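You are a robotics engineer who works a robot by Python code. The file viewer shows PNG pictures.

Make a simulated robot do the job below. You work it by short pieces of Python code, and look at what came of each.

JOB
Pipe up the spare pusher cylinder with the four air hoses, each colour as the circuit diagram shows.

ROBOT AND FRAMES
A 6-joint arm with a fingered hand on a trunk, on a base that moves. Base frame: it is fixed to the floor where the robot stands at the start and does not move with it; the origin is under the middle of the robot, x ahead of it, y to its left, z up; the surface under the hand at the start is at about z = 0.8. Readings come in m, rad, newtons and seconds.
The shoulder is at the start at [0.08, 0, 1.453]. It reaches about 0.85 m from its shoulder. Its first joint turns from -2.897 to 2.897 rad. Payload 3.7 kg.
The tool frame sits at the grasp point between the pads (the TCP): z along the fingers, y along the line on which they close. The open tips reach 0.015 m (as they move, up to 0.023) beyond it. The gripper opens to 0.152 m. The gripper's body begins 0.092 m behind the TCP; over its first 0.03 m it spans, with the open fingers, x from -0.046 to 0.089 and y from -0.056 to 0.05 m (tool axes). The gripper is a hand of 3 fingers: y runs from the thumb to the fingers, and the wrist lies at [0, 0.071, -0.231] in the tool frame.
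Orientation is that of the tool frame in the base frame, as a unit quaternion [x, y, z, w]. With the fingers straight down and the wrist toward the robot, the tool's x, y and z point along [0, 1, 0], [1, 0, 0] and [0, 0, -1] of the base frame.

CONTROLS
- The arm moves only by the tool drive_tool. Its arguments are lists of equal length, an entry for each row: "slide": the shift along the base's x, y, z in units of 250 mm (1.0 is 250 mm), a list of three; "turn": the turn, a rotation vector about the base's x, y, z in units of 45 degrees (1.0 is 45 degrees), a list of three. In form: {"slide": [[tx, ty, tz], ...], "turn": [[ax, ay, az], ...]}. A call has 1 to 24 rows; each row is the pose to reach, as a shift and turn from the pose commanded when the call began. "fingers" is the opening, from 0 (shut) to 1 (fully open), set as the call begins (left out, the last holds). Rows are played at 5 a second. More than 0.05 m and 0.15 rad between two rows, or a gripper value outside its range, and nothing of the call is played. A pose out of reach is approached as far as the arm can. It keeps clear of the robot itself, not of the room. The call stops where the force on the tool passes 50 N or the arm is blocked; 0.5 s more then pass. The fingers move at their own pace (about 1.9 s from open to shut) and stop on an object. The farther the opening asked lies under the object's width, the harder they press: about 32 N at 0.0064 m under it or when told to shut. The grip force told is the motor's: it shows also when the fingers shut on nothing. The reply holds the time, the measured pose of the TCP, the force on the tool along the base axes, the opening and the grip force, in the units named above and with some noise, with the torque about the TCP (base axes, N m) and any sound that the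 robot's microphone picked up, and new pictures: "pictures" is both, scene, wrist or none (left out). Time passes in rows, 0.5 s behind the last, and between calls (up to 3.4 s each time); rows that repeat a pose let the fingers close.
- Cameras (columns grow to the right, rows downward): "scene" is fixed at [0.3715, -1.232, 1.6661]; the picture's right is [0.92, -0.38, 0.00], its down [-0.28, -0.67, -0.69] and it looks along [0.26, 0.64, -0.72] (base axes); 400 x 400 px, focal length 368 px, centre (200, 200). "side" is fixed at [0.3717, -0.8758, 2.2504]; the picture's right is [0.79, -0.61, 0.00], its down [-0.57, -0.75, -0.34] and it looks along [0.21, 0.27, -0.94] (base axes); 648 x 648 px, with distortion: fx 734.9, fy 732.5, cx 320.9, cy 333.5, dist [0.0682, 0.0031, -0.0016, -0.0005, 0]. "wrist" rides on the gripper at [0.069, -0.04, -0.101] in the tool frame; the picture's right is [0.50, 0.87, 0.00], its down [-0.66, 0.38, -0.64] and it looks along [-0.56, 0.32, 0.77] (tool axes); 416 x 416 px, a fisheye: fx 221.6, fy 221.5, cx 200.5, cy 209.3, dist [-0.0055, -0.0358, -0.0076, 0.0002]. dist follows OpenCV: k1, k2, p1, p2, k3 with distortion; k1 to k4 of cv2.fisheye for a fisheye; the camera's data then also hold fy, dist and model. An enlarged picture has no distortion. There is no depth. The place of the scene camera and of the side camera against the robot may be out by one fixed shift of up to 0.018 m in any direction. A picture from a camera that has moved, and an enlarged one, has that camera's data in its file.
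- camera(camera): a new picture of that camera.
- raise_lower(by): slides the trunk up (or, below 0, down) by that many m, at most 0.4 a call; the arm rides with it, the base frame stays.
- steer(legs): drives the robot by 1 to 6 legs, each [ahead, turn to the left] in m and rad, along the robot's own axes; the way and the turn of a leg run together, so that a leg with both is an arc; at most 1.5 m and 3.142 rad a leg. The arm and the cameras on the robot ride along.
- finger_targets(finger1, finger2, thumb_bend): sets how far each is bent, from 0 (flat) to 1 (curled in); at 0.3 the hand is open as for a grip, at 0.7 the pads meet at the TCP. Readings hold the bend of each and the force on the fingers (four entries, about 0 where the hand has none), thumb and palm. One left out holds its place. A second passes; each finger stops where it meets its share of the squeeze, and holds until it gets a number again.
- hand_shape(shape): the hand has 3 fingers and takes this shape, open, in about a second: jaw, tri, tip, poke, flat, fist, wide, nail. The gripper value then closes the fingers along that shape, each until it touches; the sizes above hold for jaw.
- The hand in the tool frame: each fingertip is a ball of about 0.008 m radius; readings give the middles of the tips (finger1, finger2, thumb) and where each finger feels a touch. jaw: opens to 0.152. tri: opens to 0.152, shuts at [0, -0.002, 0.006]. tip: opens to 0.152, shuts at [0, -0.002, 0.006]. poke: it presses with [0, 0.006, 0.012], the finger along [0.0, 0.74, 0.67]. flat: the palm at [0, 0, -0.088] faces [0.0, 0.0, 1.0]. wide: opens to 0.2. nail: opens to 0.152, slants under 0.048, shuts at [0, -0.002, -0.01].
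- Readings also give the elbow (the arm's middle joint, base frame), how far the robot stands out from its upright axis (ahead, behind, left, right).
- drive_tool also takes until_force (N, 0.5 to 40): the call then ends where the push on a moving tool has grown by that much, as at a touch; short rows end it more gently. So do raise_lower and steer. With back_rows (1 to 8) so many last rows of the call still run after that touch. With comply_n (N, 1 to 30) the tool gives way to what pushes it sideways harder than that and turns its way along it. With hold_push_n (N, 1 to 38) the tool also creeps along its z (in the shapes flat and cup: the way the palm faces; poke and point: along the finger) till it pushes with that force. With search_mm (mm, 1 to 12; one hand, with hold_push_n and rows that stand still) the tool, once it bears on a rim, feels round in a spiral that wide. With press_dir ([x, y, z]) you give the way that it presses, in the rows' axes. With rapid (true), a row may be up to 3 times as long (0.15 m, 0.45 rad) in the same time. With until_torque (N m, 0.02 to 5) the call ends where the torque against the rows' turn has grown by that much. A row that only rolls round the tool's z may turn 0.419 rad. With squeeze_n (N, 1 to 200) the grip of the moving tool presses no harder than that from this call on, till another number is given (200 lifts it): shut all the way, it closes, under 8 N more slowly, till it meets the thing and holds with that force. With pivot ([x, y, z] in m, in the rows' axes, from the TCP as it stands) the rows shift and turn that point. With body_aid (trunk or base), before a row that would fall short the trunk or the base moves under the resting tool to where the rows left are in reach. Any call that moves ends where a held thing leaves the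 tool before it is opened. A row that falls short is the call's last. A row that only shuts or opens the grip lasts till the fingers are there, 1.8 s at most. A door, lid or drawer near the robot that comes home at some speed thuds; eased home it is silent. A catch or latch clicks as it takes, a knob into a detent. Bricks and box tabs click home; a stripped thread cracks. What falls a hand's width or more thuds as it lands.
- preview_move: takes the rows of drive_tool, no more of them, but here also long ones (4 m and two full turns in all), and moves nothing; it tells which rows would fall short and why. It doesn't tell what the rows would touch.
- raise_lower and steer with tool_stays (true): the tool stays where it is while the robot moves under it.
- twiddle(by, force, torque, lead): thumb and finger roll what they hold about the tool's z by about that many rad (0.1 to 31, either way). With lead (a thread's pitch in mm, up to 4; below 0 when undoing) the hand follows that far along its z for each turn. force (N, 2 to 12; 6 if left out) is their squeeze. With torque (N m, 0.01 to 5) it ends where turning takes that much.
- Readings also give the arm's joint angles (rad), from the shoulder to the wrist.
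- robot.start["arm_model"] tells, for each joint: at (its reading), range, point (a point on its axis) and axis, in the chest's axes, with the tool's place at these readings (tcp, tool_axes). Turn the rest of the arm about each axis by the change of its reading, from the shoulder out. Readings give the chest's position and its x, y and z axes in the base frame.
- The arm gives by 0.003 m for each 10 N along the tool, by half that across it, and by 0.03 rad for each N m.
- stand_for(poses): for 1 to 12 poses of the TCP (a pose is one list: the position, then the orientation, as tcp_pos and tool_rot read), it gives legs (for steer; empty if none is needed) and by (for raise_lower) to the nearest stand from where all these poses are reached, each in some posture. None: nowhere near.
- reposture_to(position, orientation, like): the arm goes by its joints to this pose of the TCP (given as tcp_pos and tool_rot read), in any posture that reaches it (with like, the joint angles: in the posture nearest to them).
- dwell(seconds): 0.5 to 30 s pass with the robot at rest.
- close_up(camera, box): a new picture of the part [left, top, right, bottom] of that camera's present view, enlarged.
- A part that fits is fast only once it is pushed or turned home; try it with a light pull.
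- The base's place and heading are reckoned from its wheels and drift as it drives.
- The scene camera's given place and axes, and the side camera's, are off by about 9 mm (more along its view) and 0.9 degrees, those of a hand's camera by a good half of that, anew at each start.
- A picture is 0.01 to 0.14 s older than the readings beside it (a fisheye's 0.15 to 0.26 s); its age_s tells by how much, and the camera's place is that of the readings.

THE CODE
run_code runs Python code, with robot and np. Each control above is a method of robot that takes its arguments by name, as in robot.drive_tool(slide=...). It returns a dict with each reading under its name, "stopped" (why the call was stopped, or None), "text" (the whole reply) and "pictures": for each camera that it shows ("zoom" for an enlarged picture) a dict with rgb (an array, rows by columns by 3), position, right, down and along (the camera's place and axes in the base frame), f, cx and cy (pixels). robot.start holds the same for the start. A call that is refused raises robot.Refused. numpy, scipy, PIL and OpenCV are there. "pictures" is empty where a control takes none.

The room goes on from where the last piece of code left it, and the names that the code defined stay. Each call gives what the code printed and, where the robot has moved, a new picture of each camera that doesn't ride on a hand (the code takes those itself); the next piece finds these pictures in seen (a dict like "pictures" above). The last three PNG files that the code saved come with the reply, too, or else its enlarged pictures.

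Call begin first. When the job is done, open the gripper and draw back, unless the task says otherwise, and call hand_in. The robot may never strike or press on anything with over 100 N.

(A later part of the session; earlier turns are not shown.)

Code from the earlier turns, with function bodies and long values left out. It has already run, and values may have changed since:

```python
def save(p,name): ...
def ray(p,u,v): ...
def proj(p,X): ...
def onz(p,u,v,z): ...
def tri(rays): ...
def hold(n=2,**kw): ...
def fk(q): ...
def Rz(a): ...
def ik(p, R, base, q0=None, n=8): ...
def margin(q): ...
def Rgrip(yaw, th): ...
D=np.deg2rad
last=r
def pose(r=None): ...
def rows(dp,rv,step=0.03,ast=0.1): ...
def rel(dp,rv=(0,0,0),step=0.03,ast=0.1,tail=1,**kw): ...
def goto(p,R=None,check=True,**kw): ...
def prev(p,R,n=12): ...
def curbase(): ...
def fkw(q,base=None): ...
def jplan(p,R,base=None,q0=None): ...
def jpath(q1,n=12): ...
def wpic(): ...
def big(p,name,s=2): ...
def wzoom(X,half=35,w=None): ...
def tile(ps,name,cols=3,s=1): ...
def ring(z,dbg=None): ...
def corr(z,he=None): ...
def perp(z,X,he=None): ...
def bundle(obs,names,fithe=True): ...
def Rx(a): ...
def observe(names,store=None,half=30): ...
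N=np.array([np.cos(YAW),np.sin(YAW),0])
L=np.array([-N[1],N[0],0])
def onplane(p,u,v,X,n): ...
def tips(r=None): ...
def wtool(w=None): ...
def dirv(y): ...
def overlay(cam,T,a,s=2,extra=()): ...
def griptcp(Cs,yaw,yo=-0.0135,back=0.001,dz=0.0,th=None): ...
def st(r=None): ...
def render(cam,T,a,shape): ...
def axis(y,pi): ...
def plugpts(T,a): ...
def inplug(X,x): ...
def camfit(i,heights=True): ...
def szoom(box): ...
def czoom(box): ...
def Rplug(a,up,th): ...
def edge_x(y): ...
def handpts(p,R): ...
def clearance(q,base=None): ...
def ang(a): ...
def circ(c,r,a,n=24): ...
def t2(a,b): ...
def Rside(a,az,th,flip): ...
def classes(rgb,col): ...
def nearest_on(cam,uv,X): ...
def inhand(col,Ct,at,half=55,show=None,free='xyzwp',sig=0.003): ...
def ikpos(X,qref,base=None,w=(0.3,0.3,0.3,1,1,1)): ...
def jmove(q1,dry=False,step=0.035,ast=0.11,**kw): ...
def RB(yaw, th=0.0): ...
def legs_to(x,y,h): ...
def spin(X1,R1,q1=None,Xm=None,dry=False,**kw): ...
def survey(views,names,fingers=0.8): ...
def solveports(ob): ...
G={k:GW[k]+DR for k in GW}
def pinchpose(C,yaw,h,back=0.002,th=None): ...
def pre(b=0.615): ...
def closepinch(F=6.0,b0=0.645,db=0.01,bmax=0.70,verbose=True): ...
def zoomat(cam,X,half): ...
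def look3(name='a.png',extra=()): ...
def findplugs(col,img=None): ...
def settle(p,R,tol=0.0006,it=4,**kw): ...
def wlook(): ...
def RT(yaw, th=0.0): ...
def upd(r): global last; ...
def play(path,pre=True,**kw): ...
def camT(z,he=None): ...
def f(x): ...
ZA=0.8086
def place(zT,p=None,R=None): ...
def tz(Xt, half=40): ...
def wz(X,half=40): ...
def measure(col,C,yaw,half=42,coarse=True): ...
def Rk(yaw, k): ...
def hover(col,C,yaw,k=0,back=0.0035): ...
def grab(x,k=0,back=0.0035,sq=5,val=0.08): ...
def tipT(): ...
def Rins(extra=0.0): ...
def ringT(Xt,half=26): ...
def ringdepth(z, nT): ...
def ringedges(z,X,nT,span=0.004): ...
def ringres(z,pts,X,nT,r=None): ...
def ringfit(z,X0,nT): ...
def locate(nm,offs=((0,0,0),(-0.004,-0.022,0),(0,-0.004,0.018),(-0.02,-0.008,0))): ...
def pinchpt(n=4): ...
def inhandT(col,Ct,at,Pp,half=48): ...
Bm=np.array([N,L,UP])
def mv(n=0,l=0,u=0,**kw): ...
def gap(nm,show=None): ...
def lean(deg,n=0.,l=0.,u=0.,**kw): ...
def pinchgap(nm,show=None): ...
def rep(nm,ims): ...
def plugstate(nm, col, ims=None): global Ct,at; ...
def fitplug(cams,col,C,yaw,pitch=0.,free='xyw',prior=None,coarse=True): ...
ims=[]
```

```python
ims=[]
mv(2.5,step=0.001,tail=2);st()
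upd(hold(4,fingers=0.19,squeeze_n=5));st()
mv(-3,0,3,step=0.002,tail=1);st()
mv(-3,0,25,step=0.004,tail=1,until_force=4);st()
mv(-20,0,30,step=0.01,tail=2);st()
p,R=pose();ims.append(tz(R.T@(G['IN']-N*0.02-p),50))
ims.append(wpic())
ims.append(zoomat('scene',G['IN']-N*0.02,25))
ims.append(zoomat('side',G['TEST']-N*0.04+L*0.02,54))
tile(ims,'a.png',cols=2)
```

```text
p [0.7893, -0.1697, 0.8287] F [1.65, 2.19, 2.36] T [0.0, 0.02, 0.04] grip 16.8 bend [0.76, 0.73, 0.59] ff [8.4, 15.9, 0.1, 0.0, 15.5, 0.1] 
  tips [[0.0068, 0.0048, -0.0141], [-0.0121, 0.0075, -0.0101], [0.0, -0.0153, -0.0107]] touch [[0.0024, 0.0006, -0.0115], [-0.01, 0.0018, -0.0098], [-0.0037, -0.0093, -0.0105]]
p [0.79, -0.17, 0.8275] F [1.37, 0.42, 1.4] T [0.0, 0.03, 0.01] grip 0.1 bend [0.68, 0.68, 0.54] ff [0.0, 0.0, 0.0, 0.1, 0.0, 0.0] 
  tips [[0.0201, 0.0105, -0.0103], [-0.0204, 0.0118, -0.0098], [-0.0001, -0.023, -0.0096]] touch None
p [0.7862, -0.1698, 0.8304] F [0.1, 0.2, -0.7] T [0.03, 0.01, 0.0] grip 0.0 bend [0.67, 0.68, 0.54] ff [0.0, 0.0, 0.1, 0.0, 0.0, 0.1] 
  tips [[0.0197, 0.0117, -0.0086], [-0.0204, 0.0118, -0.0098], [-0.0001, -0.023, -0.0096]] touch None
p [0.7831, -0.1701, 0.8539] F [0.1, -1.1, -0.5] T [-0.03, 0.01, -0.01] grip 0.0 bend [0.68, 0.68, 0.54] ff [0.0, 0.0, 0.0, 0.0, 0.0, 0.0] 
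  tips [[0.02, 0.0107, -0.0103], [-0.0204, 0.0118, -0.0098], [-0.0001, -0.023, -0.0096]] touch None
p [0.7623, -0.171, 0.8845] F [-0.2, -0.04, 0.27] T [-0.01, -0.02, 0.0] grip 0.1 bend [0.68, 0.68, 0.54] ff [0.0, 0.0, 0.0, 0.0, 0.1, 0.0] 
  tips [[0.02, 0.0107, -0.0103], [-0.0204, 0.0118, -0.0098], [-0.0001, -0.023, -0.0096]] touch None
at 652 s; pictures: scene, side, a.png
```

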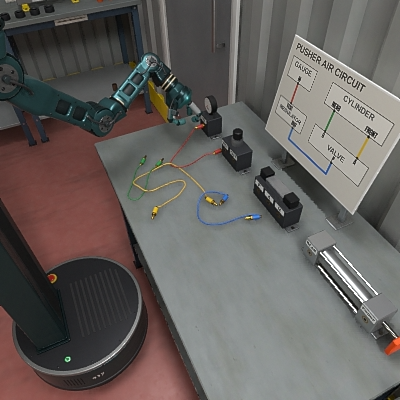

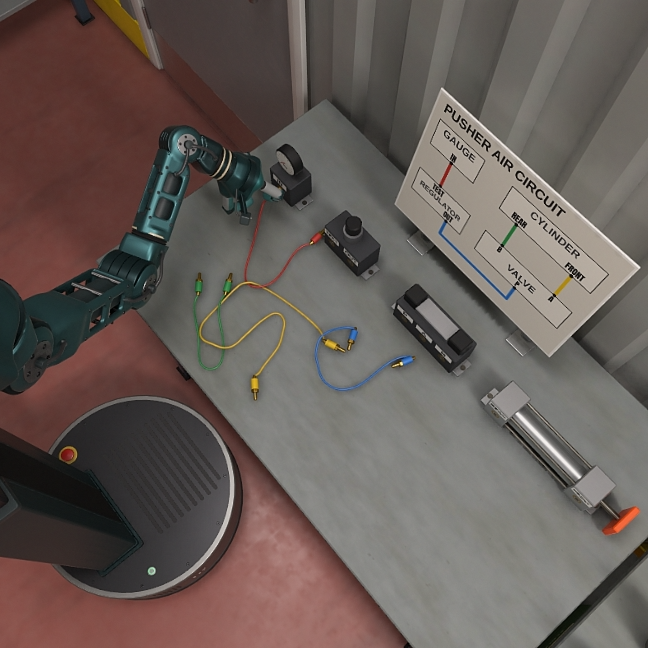

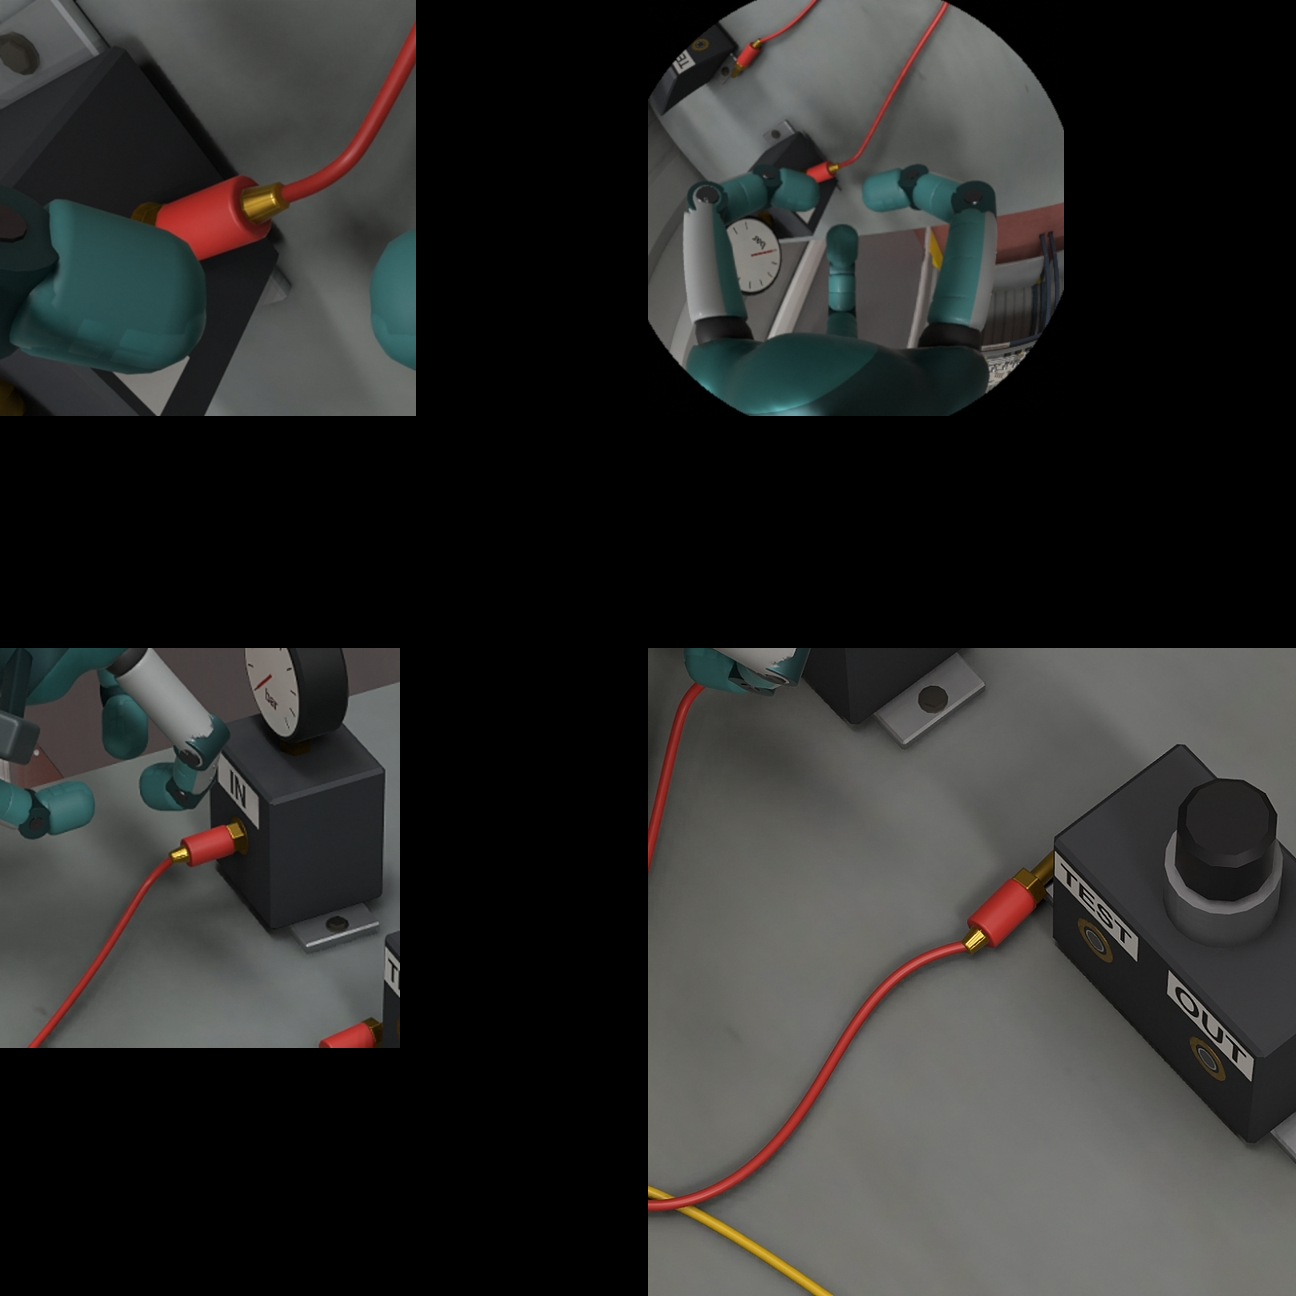

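```python
print(findplugs('red'))
```

```text
[array([ 0.8197, -0.2956,  0.8086])]
at 652 s; pictures: none, as the robot has not moved
```

```python
goto([0.715,-0.22,0.90],None,tail=0)
R45=RB(D(50));q=jplan([0.70,-0.28,0.87],R45);print(q,margin(q) if q is not None else None)
q=jplan([0.735,-0.28,0.83],R45);print(q,margin(q) if q is not None else None)
q=jplan([0.675,-0.29,0.83],R45);print(q,margin(q) if q is not None else None)
goto([0.70,-0.28,0.87],R45,tail=2,fingers=1.0);upd(hold(4));st()
x,im=measure('red',np.array([0.815,-0.296,ZA]),D(12),coarse=True);print(x,np.rad2deg(x[3]))
tile([im,wpic()],'a.png',cols=2)
```

```text
goto err [-0.0003 -0.002  -0.0007] 0 [-0.457, 0.464, 0.0, 1.695, -0.85, -1.712, -1.843]
[-0.201   0.42    0.      1.743  -0.258  -1.5086 -2.8059] 0.1960366058388221
[-0.1828  0.4731  0.      1.4892 -0.2551 -1.3105 -2.7702] 0.2317376369794335
[-0.1907  0.3019  0.      1.7705 -0.2541 -1.4188 -2.7915] 0.2104774213328171
goto err [0.0021 0.0021 0.0003] 0.004 [-0.206, 0.433, 0.0, 1.735, -0.262, -1.518, -2.806]
p [0.7018, -0.278, 0.8703] F [0.02, -0.01, 0.15] T [-0.02, 0.03, 0.0] grip 0.0 bend [0.3, 0.3, 0.3] ff [0.0, 0.1, 0.0, 0.0, 0.1, 0.0] 
  tips [[0.0731, 0.0422, 0.0064], [-0.073, 0.0424, 0.0067], [0.0003, -0.0839, 0.0069]] touch None
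[ 0.8164 -0.2969  0.8086  0.1688  0.    ] 9.672346690676207
at 656 s; pictures: scene, side, a.png
```

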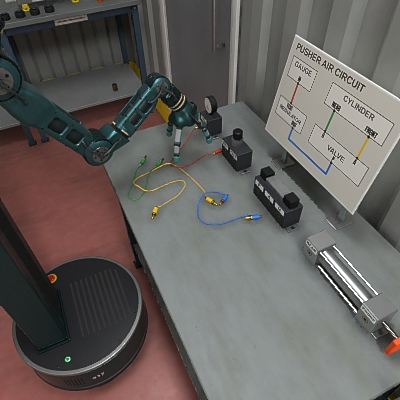

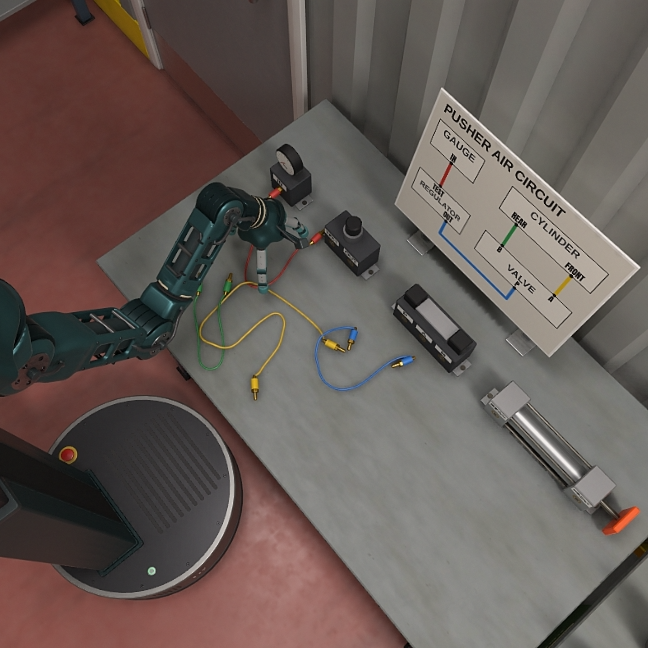

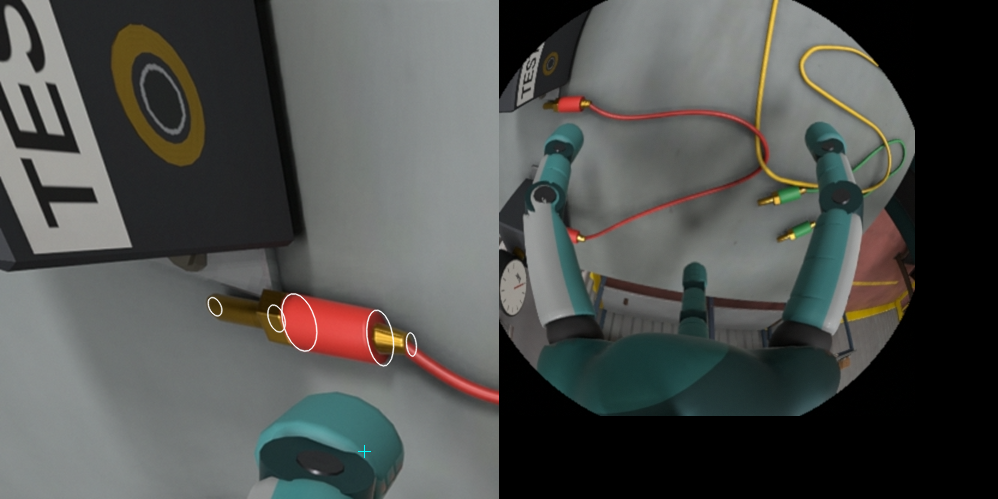

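```python
TH=np.array([0,-0.084,0.0065])
def tipto(X,T=TH,**kw):
    p,R=pose();return goto(np.array(X)-R@T,None,check=False,**kw)
X=x[:3]-dirv(x[3])*0.003;X[2]=0.845
tipto(X-[0.015,0,0],tail=0,step=0.01);tipto(X,step=0.005,tail=2,until_force=3);upd(robot.dwell(seconds=0.5));st()
x,im=measure('red',x[:3],x[3],coarse=False);print(x,np.rad2deg(x[3]))
p,R=pose();print('tip',p+R@TH)
tile([im,zoomat('scene',x[:3]+[0,0,0.03],25)],'a.png',cols=2)
```

```text
p [0.7301, -0.2841, 0.8531] F [-0.14, -0.03, 0.46] T [-0.01, -0.04, -0.01] grip 0.1 bend [0.3, 0.3, 0.3] ff [0.1, 0.0, 0.0, 0.0, 0.2, 0.1] 
  tips [[0.0731, 0.0422, 0.0064], [-0.073, 0.0424, 0.0067], [0.0003, -0.0839, 0.0069]] touch None
[ 0.8173 -0.2971  0.8086  0.1762  0.    ] 10.097678886792206
tip [ 0.8128 -0.2988  0.8464]
at 659 s; pictures: scene, side, a.png
```

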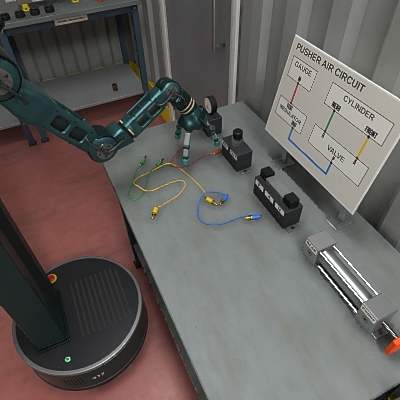

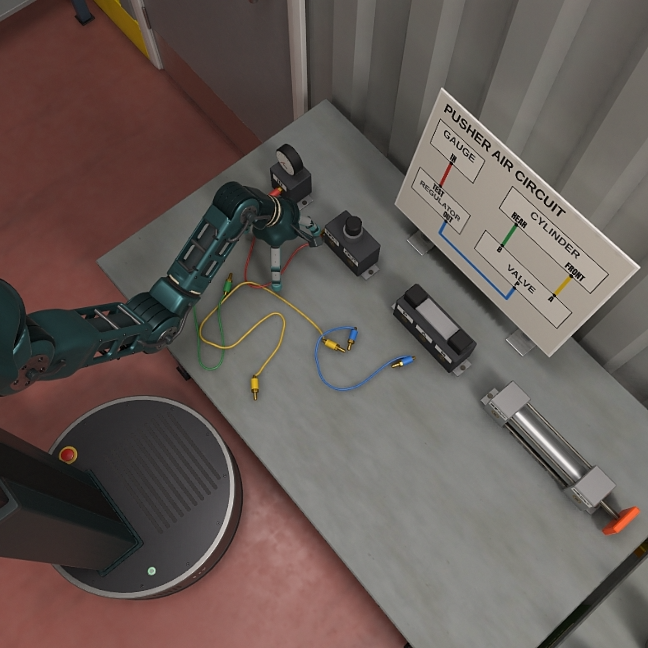

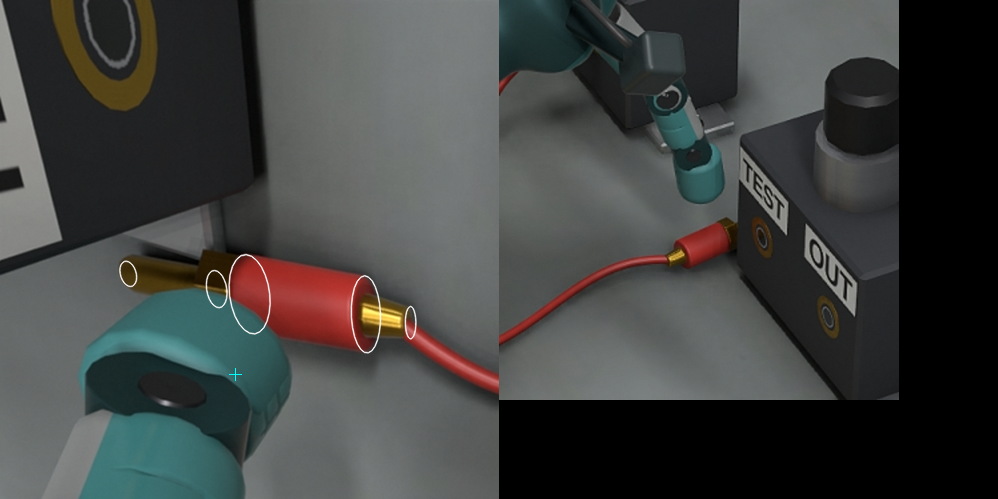

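```python
X=x[:3]-dirv(x[3])*0.003;X[2]=0.829
tipto(X,step=0.004,tail=2,until_force=2);upd(robot.dwell(seconds=0.5));p,R=pose();print('tip',p+R@TH)
r=rel((0,0,-0.008),step=0.001,until_force=1.0,tail=0);upd(robot.dwell(seconds=0.5));st();p,R=pose();print('tip',p+R@TH)
if last.get('touch') and last['touch'][2] is not None: print('contact rel tip',R@(np.array(last['touch'][2])-np.array(last['fingertips'][2])))
x2,im=measure('red',x[:3],x[3],coarse=False);print(x2,np.rad2deg(x2[3]))
tile([im,zoomat('scene',x[:3]+[0,0,0.01],20)],'a.png',cols=2)
```

```text
tip [ 0.8146 -0.2959  0.8286]
STOPPED: stopped in row 8: the force on the tool changed by as much as was asked; the commanded pos
p [0.7316, -0.2818, 0.8287] F [0.06, -0.62, 0.45] T [-0.01, -0.04, 0.02] grip 0.1 bend [0.3, 0.3, 0.3] ff [0.0, 0.1, 0.0, 0.0, 0.5, 0.1] 
  tips [[0.0731, 0.0422, 0.0064], [-0.073, 0.0424, 0.0067], [0.0001, -0.085, 0.006]] touch [None, None, [-0.0002, -0.0852, 0.014]]
tip [ 0.8143 -0.2965  0.822 ]
contact rel tip [ 0.0002  0.0002 -0.008 ]
[ 0.8174 -0.2961  0.8086  0.173   0.    ] 9.911144520083258
at 664 s; pictures: scene, side, a.png
```

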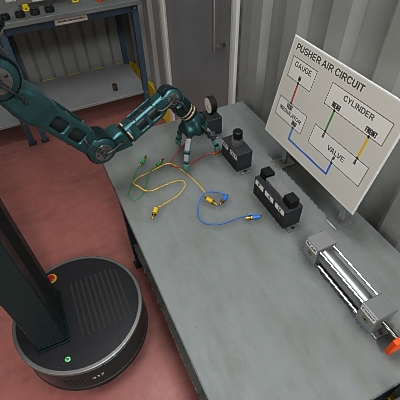

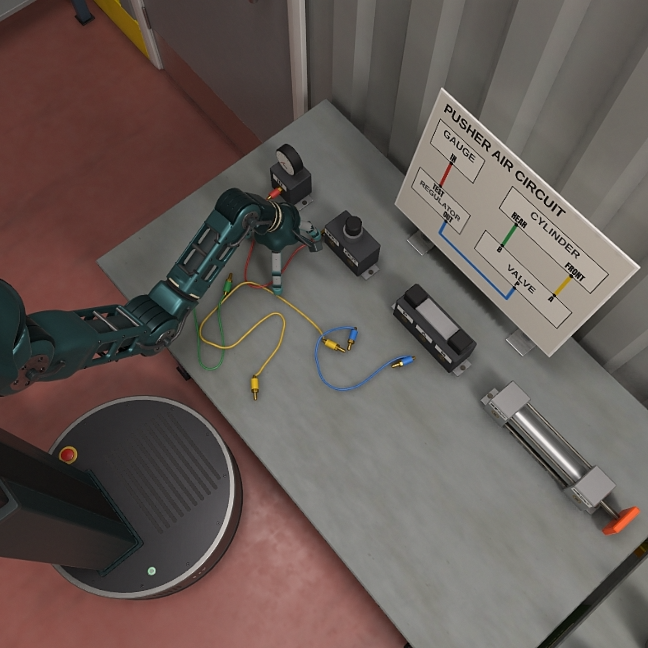

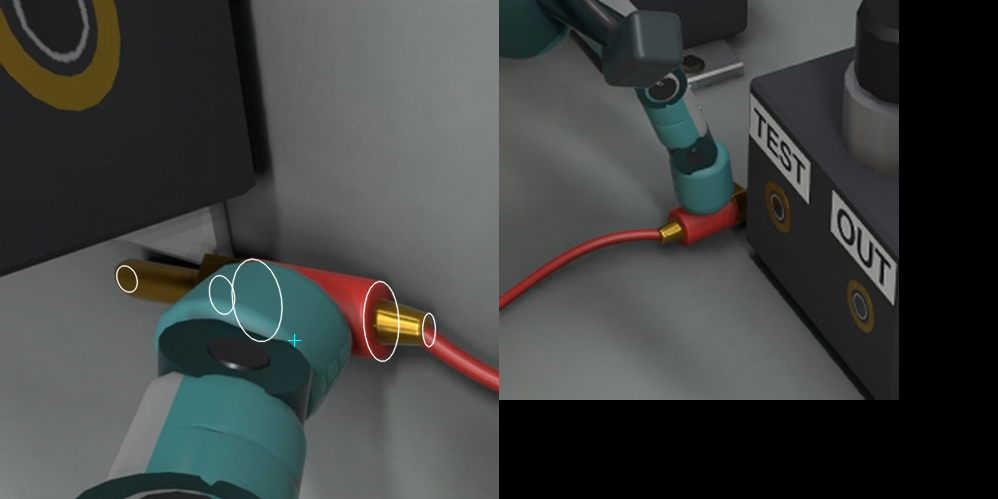

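```python
ims=[]
for i in range(3):
    r=rel(-dirv(x[3])*0.02,step=0.003,tail=1,hold_push_n=1.5);st()
    p,R=pose();T=p+R@TH
    x2,im=measure('red',np.r_[(T+dirv(x[3])*0.003)[:2],ZA],x[3],coarse=True);ims.append(im);print('plug-tip',np.round((x2[:3]-T)*1000,1),np.rad2deg(x2[3]))
    if np.linalg.norm((x2[:3]-T)[:2])>0.01: break
tile(ims+[zoomat('scene',x2[:3]+[0,0,0.01],20)],'a.png',cols=2)
```

```text
p [0.7116, -0.2864, 0.8247] F [-0.2, -0.5, 1.1] T [-0.03, 0.0, 0.02] grip 0.1 bend [0.3, 0.3, 0.3] ff [0.0, 0.0, 0.0, 0.0, 0.1, 0.1] 
  tips [[0.0731, 0.0422, 0.0064], [-0.073, 0.0424, 0.0067], [-0.0003, -0.0847, 0.0065]] touch None
plug-tip [20.7  3.3 -9.4] 10.164830184223838
at 666 s; pictures: scene, side, a.png
```

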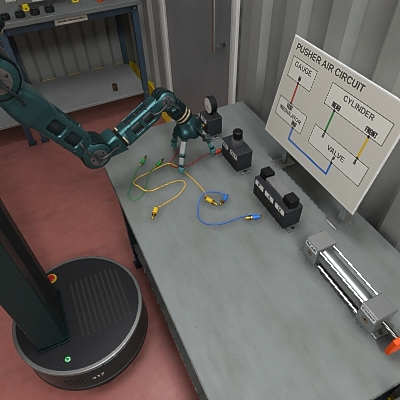

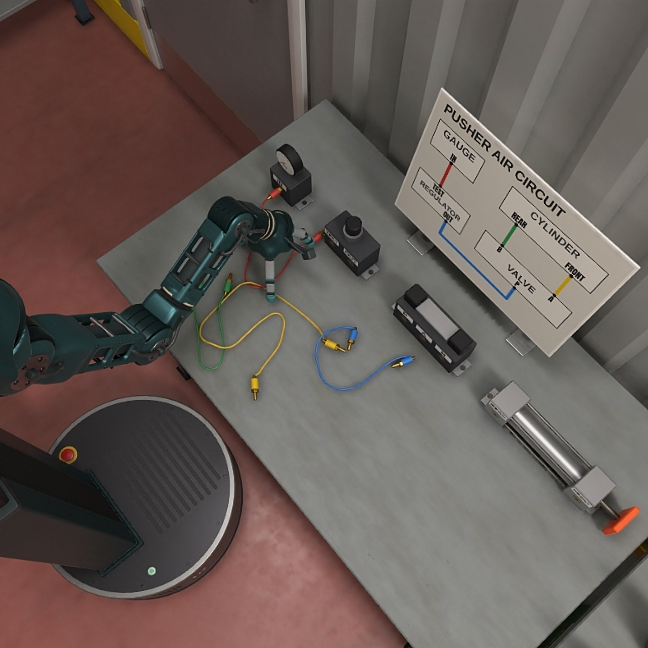

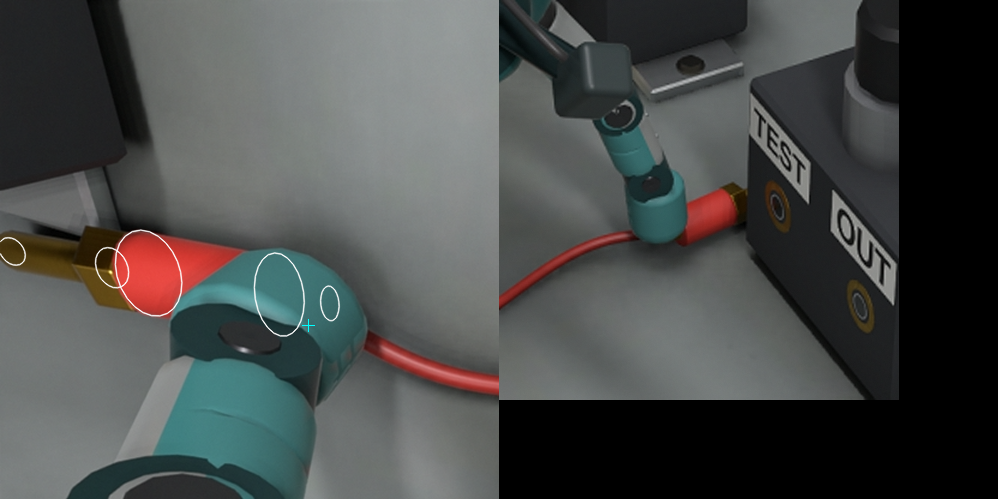

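```python
rel((0,0,0.016),step=0.004,tail=1)
x=x2.copy()
X=x[:3]+dirv(x[3])*(0.0332-0.0065);X[2]=0.834
tipto(X,step=0.006,tail=2,until_force=3);upd(robot.dwell(seconds=0.5))
x,im=measure('red',x[:3],x[3],coarse=False);print(x,np.rad2deg(x[3]))
X=x[:3]+dirv(x[3])*(0.0332-0.0065);X[2]=0.8185
tipto(X,step=0.002,tail=2,until_force=1.5);upd(robot.dwell(seconds=0.5));st()
p,R=pose();T=p+R@TH;print(T)
x2,im2=measure('red',x[:3],x[3],coarse=False);print(x2,np.rad2deg(x2[3]))
tile([im,im2,zoomat('scene',x2[:3]+[0,0,0.01],20)],'a.png',cols=3)
```

```text
[ 0.8168 -0.2978  0.8086  0.1655  0.    ] 9.483081976239038
p [0.7612, -0.2786, 0.8254] F [-0.33, -0.19, 0.03] T [0.0, 0.03, 0.01] grip 0.0 bend [0.3, 0.3, 0.3] ff [0.0, 0.0, 0.0, 0.0, 0.0, 0.0] 
  tips [[0.0731, 0.0422, 0.0064], [-0.073, 0.0424, 0.0067], [-0.0003, -0.0847, 0.0065]] touch None
[ 0.8439 -0.2933  0.8187]
[ 0.8171 -0.2978  0.8086  0.18    0.    ] 10.310632345247065
at 673 s; pictures: scene, side, a.png
```

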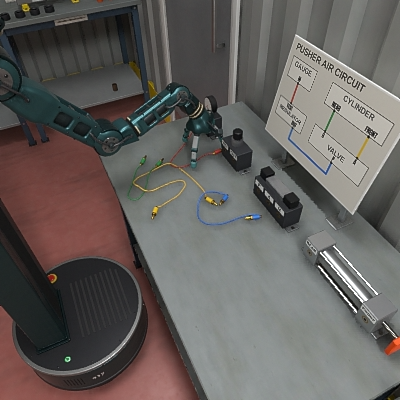

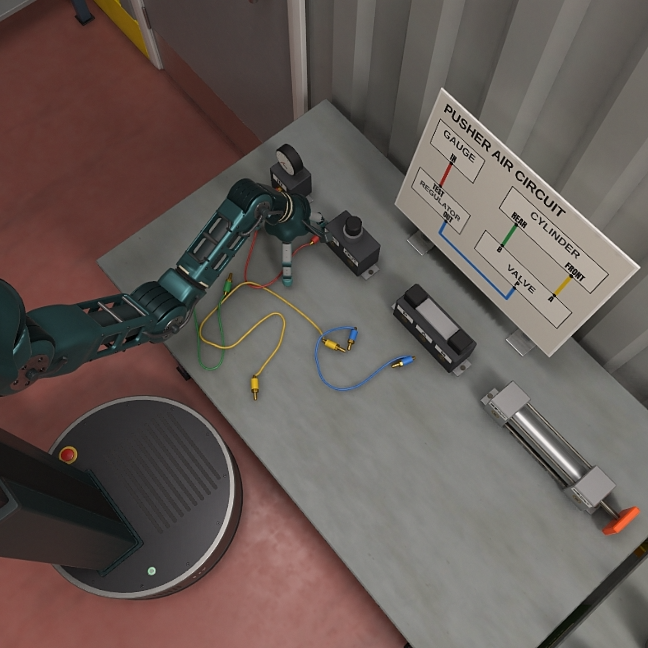

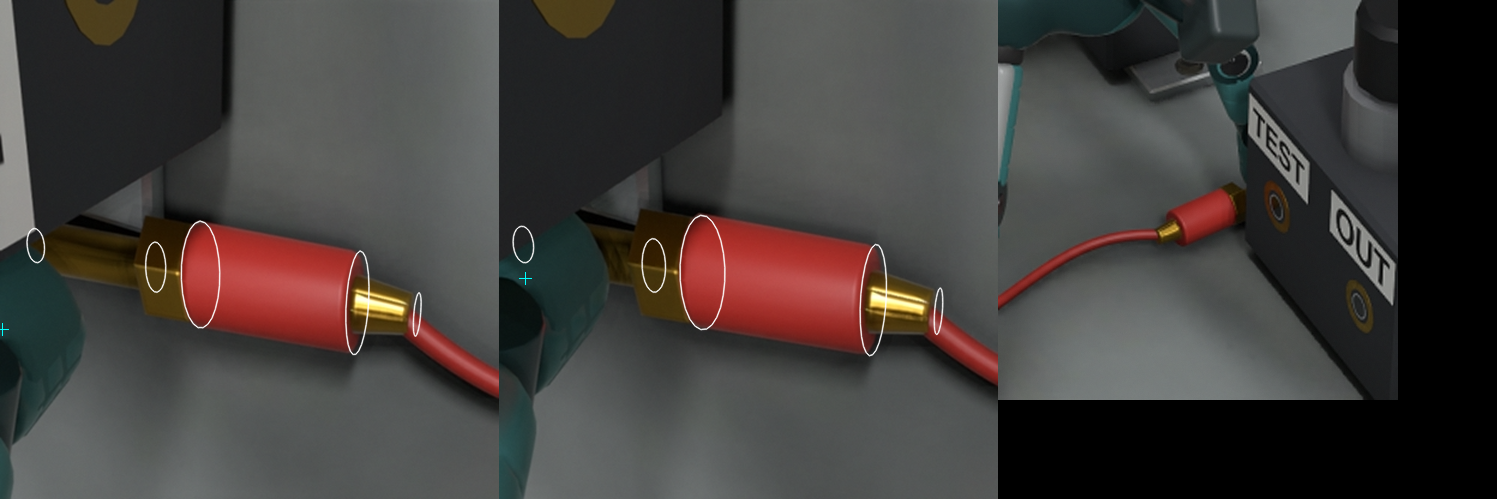

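```python
ims=[];x=x2.copy()
rel((0,0,-0.001),step=0.001,tail=1)
for i in range(5):
    r=rel(-dirv(x[3])*(0.010 if i<2 else 0.012),step=0.002,tail=2,until_force=4)
    p,R=pose();T=p+R@TH
    x,im=measure('red',np.r_[(T-dirv(x[3])*0.024)[:2],ZA],x[3],coarse=True);ims.append(im)
    d=T-x[:3];print('C',x[:2],'tip along/left',round(d@dirv(x[3])*1000,1),round(d@dirv(x[3]+np.pi/2)*1000,1),'z',round(T[2],4),'yaw',round(np.rad2deg(x[3]),1),last['finger forces'])
    if r['stopped'] or d@dirv(x[3])<0.017 or abs(d@dirv(x[3]+np.pi/2))>0.005: break
tile(ims,'a.png',cols=3)
```

```text
C [ 0.8093 -0.2988] tip along/left 24.1 -0.3 z 0.8184 yaw 8.3 [0.0, 0.1, 0.1, 0.1, 0.2, 0.1]
C [ 0.7991 -0.3001] tip along/left 24.3 0.0 z 0.8178 yaw 7.2 [0.0, 0.1, 0.0, 0.1, 0.3, 0.1]
C [ 0.7887 -0.2998] tip along/left 23.7 -0.7 z 0.8193 yaw 8.0 [0.0, 0.1, 0.2, 0.0, 0.3, 0.1]
C [ 0.7758 -0.3029] tip along/left 24.3 -0.6 z 0.8177 yaw 10.5 [0.0, 0.1, 0.0, 0.0, 0.2, 0.1]
C [ 0.7654 -0.3047] tip along/left 23.7 -1.3 z 0.8193 yaw 10.3 [0.0, 0.0, 0.0, 0.1, 0.3, 0.0]
at 683 s; pictures: scene, side, a.png
```

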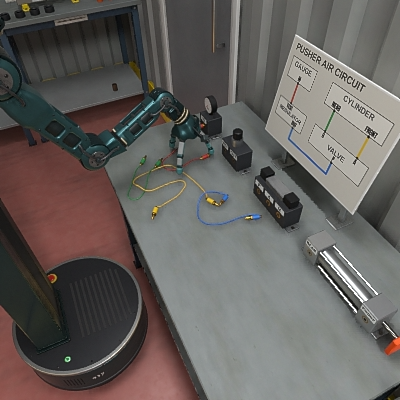

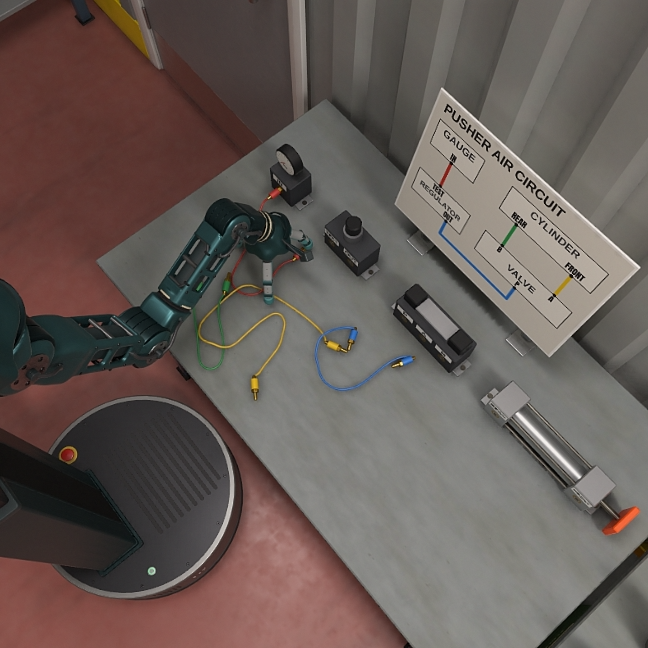

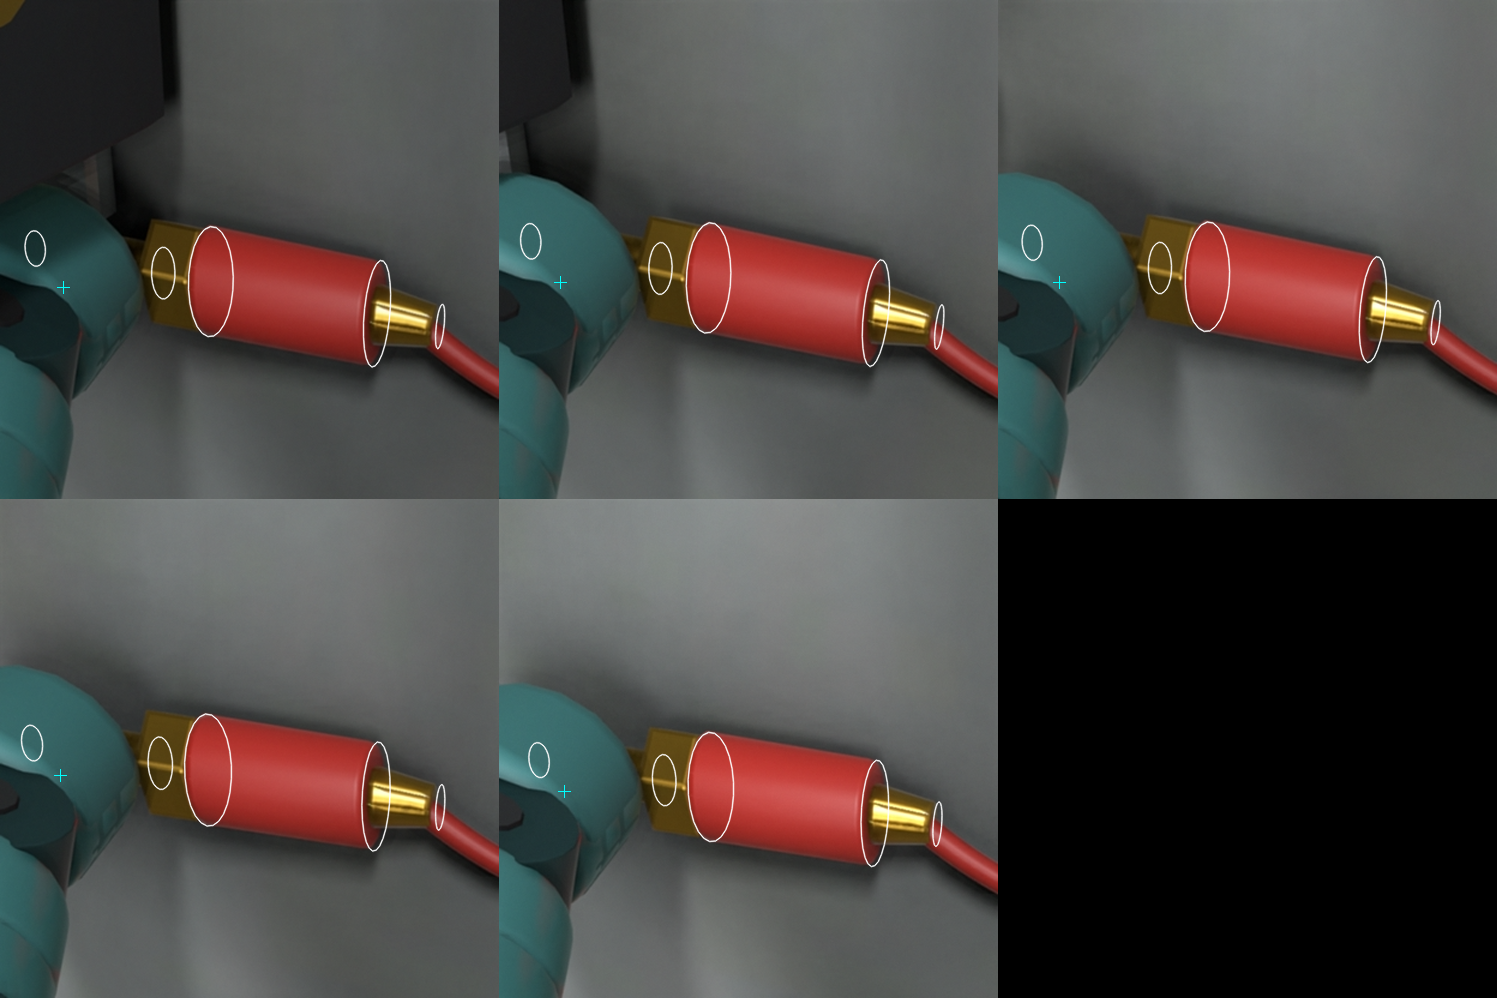

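```python
rel((0.003,0,0.04),step=0.008,tail=1)
upd(hold(6,fingers=0.3))
x,ims=hover('red',x[:3],x[3],0)
tile(ims,'a.png',cols=3)
```

```text
[ 0.7631 -0.3057  0.8086  0.184   0.    ] 10.5
[ 0.7635 -0.3055  0.8086  0.1804  0.    ] 10.3
at 692 s; pictures: scene, side, a.png
```

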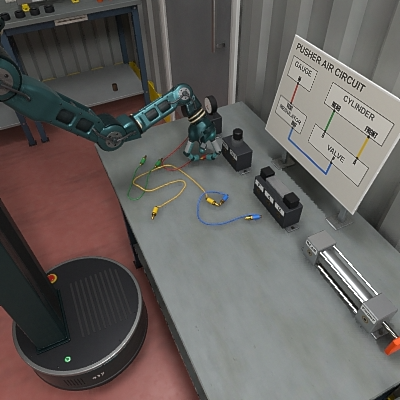

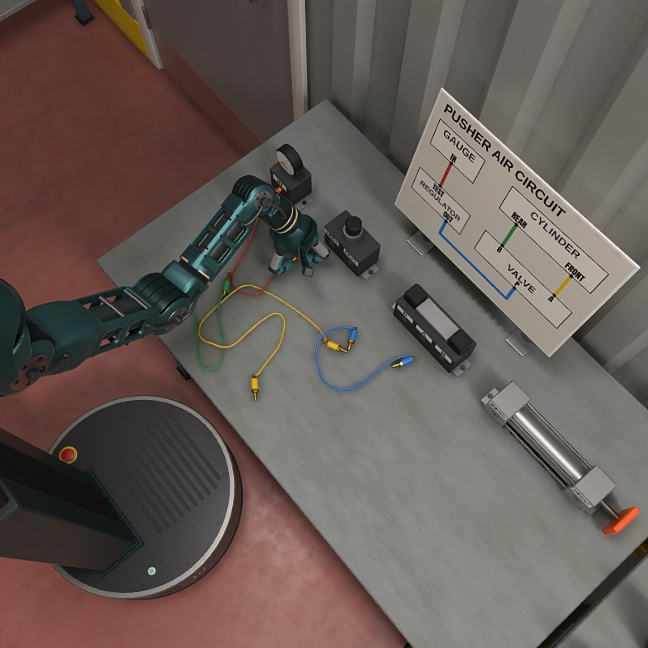

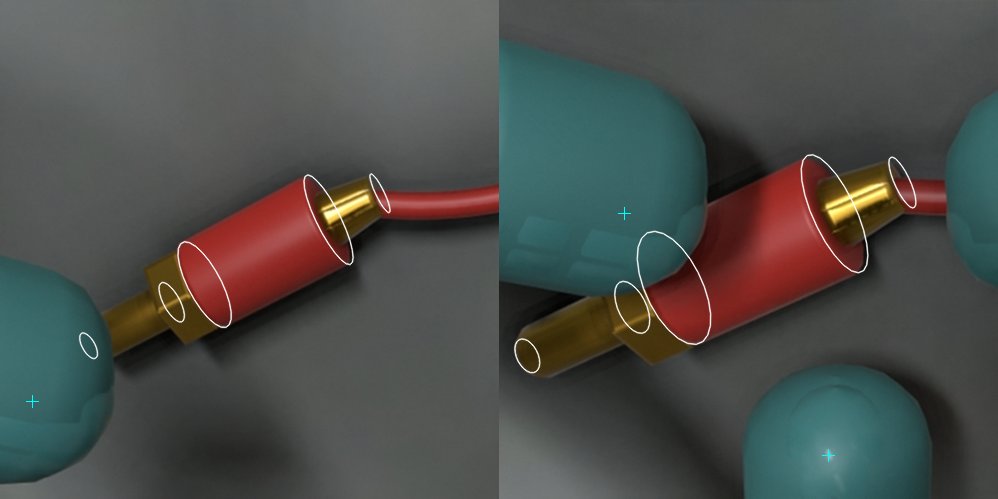

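```python
grab(x,0)
Pp=pinchpt();print(Pp)
aT=RB(0).T@np.array([1,0,0.])
Ct,at,im=inhandT('red',Pp+aT*0.005,aT,Pp);p,R=pose();print(np.rad2deg(ang(R@at)))
tile([im,wpic()],'a.png',cols=3)
```

```text
STOPPED: stopped in row 6: the force on the tool changed by as much as was asked; the commanded pos
p [0.7538, -0.3063, 0.7992] F [0.0, 0.5, 0.3] T [0.0, -0.03, -0.01] grip 0.0 bend [0.68, 0.68, 0.54] ff [0.0, 0.1, 0.0, 0.0, 0.4, 0.0] 
  tips [[0.0191, 0.0108, -0.01], [-0.0196, 0.0107, -0.0097], [0.0002, -0.022, -0.0101]] touch [None, None, [0.0001, -0.0228, -0.0005]]
p [0.7535, -0.3072, 0.797] F [0.74, -0.29, 2.79] T [-0.06, -0.01, -0.01] grip 5.5 bend [0.75, 0.73, 0.58] ff [0.0, 2.9, 0.0, 0.1, 5.3, 0.1] 
  tips [[0.0085, 0.0047, -0.0127], [-0.0122, 0.0077, -0.0121], [0.0005, -0.0152, -0.0104]] touch [None, [-0.0119, 0.0022, -0.0104], [-0.0024, -0.0118, -0.0077]]
p [0.7518, -0.3055, 0.8033] F [-0.1, 0.9, 0.3] T [-0.01, 0.0, 0.02] grip 3.2 bend [0.74, 0.73, 0.59] ff [0.0, 1.8, 0.1, 0.0, 2.2, 0.1] 
  tips [[0.0083, 0.0051, -0.0123], [-0.0116, 0.0069, -0.011], [0.0009, -0.0149, -0.0094]] touch [None, [-0.0117, 0.0018, -0.0097], [-0.0051, -0.0102, -0.0097]]
p [0.7535, -0.3072, 0.8234] F [0.1, 0.1, 0.5] T [-0.02, 0.01, 0.03] grip 0.7 bend [0.74, 0.72, 0.59] ff [0.1, 1.6, 0.1, 0.0, 1.7, 0.0] 
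  tips [[0.0108, 0.0064, -0.0114], [-0.0134, 0.0073, -0.0102], [0.0004, -0.0153, -0.0089]] touch [None, [-0.0118, 0.0019, -0.0103], [-0.0052, -0.0099, -0.009]]
[-0.0088 -0.0045 -0.0094]
pinch at s=43.3 mm, off-axis [-0.29  0.27 -0.58]
[-2.5611 -2.9493]
at 702 s; pictures: scene, side, a.png
```

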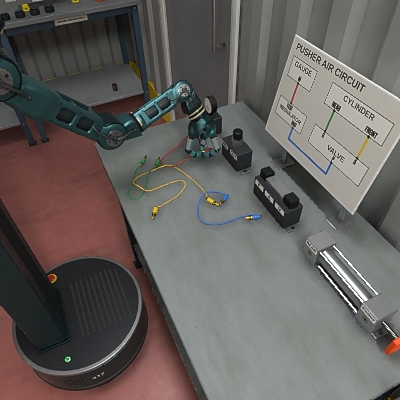

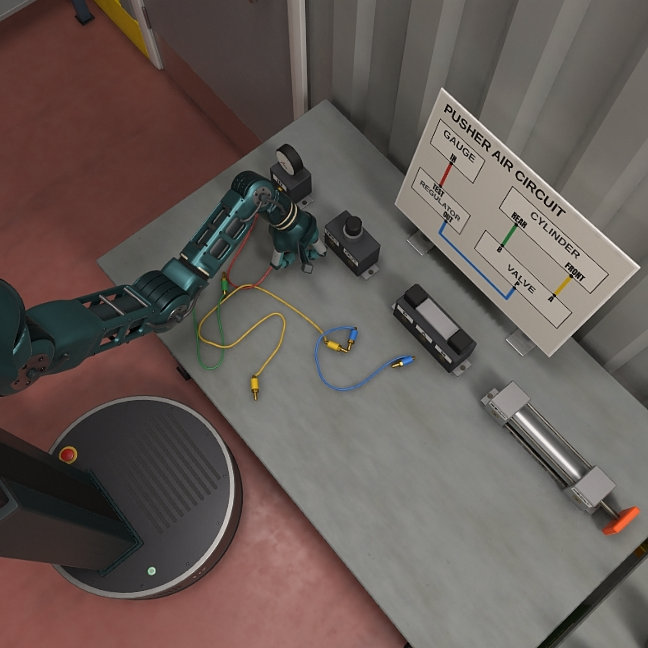

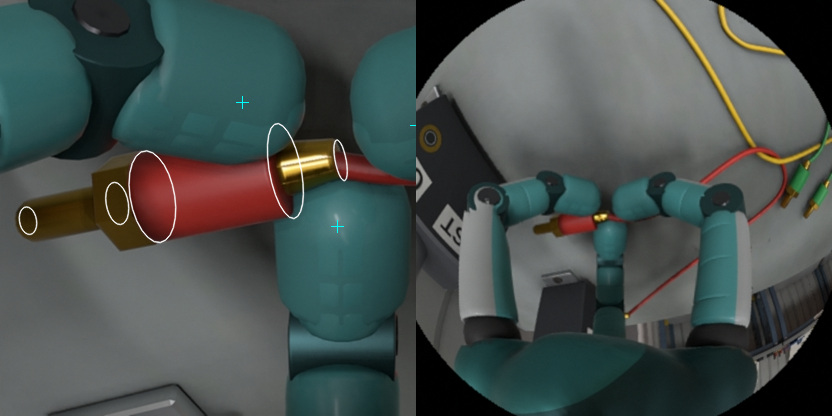

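```python
def putdown(val=0.19,up=0.018):
    p,R=pose();C=p+R@Ct;yaw=ang(R@at)[0]
    goto([p[0],p[1],0.803],None,check=False,step=0.006,tail=1)
    rel((0,0,-0.008),step=0.002,until_force=1.5,tail=0)
    rel((0,0,0.001),tail=1)
    upd(hold(4,fingers=val));rel((0,0,up),step=0.005,tail=2);upd(robot.dwell(seconds=0.5))
    return np.r_[C[:2],ZA],yaw
def hover2(col,C,yaw,k=0,back=0.0035):
    x,im=measure(col,C,yaw,coarse=True);print(x,round(np.rad2deg(x[3]),1))
    pt=x[:3]-dirv(x[3])*(back+0.0078);pt[2]=0.815
    goto(pt,Rk(x[3],k),check=False,tail=2,step=0.008);upd(robot.dwell(seconds=0.5))
    x,im2=measure(col,x[:3],x[3],coarse=False);print(x,round(np.rad2deg(x[3]),1))
    return x,[im,im2]
C,yw=putdown()
x,ims=hover2('red',C,yw,0,back=0.006)
grab(x,0,back=0.006)
Pp=pinchpt();print(Pp)
Ct,at,im=inhandT('red',Pp+aT*0.007,aT,Pp);p,R=pose();print('in hand',np.rad2deg(ang(RB(0)@at)))
tile(ims+[im],'a.png',cols=3)
```

```text
STOPPED: stopped in row 4: the force on the tool changed by as much as was asked; the commanded pos
[ 0.7753 -0.309   0.8086  0.1117  0.    ] 6.4
[ 0.7779 -0.3077  0.8086  0.1198  0.    ] 6.9
STOPPED: stopped in row 5: the force on the tool changed by as much as was asked; the commanded pos
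p [0.7635, -0.3104, 0.7983] F [0.0, 0.4, 0.3] T [0.0, -0.01, 0.02] grip 0.0 bend [0.68, 0.68, 0.54] ff [0.1, 0.1, 0.0, 0.1, 0.4, 0.0] 
  tips [[0.0202, 0.011, -0.0101], [-0.0199, 0.0109, -0.0104], [-0.0001, -0.0226, -0.0101]] touch [None, None, [0.0, -0.0231, -0.002]]
p [0.7639, -0.3099, 0.7962] F [0.24, -0.01, 2.41] T [0.01, -0.04, -0.03] grip 5.0 bend [0.73, 0.72, 0.58] ff [0.2, 4.6, 0.0, 0.1, 5.4, 0.0] 
  tips [[0.0116, 0.0066, -0.0124], [-0.0131, 0.008, -0.0117], [-0.0001, -0.0166, -0.0115]] touch [None, [-0.0109, 0.004, -0.0099], [-0.0025, -0.0116, -0.0093]]
p [0.7632, -0.3093, 0.804] F [0.7, -0.5, 0.8] T [0.0, -0.01, 0.0] grip 4.8 bend [0.73, 0.72, 0.58] ff [0.1, 3.1, 0.0, 0.0, 3.3, 0.0] 
  tips [[0.0116, 0.0066, -0.0124], [-0.0131, 0.008, -0.0117], [-0.0001, -0.0166, -0.0115]] touch [None, [-0.0096, 0.0022, -0.0107], [-0.0034, -0.0101, -0.011]]
p [0.763, -0.3089, 0.8259] F [-1.3, 0.2, 0.1] T [-0.02, -0.01, 0.02] grip 4.8 bend [0.73, 0.72, 0.58] ff [0.0, 3.0, 0.1, 0.0, 3.3, 0.1] 
  tips [[0.0116, 0.0066, -0.0124], [-0.0131, 0.008, -0.0117], [-0.0001, -0.0166, -0.0115]] touch [None, [-0.0099, 0.0022, -0.0101], [-0.0029, -0.0094, -0.0111]]
[-0.0067 -0.004  -0.0109]
pinch at s=39.7 mm, off-axis [-0.22  0.33 -0.57]
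in hand [-0.5276 -1.7999]
at 719 s; pictures: scene, side, a.png
```

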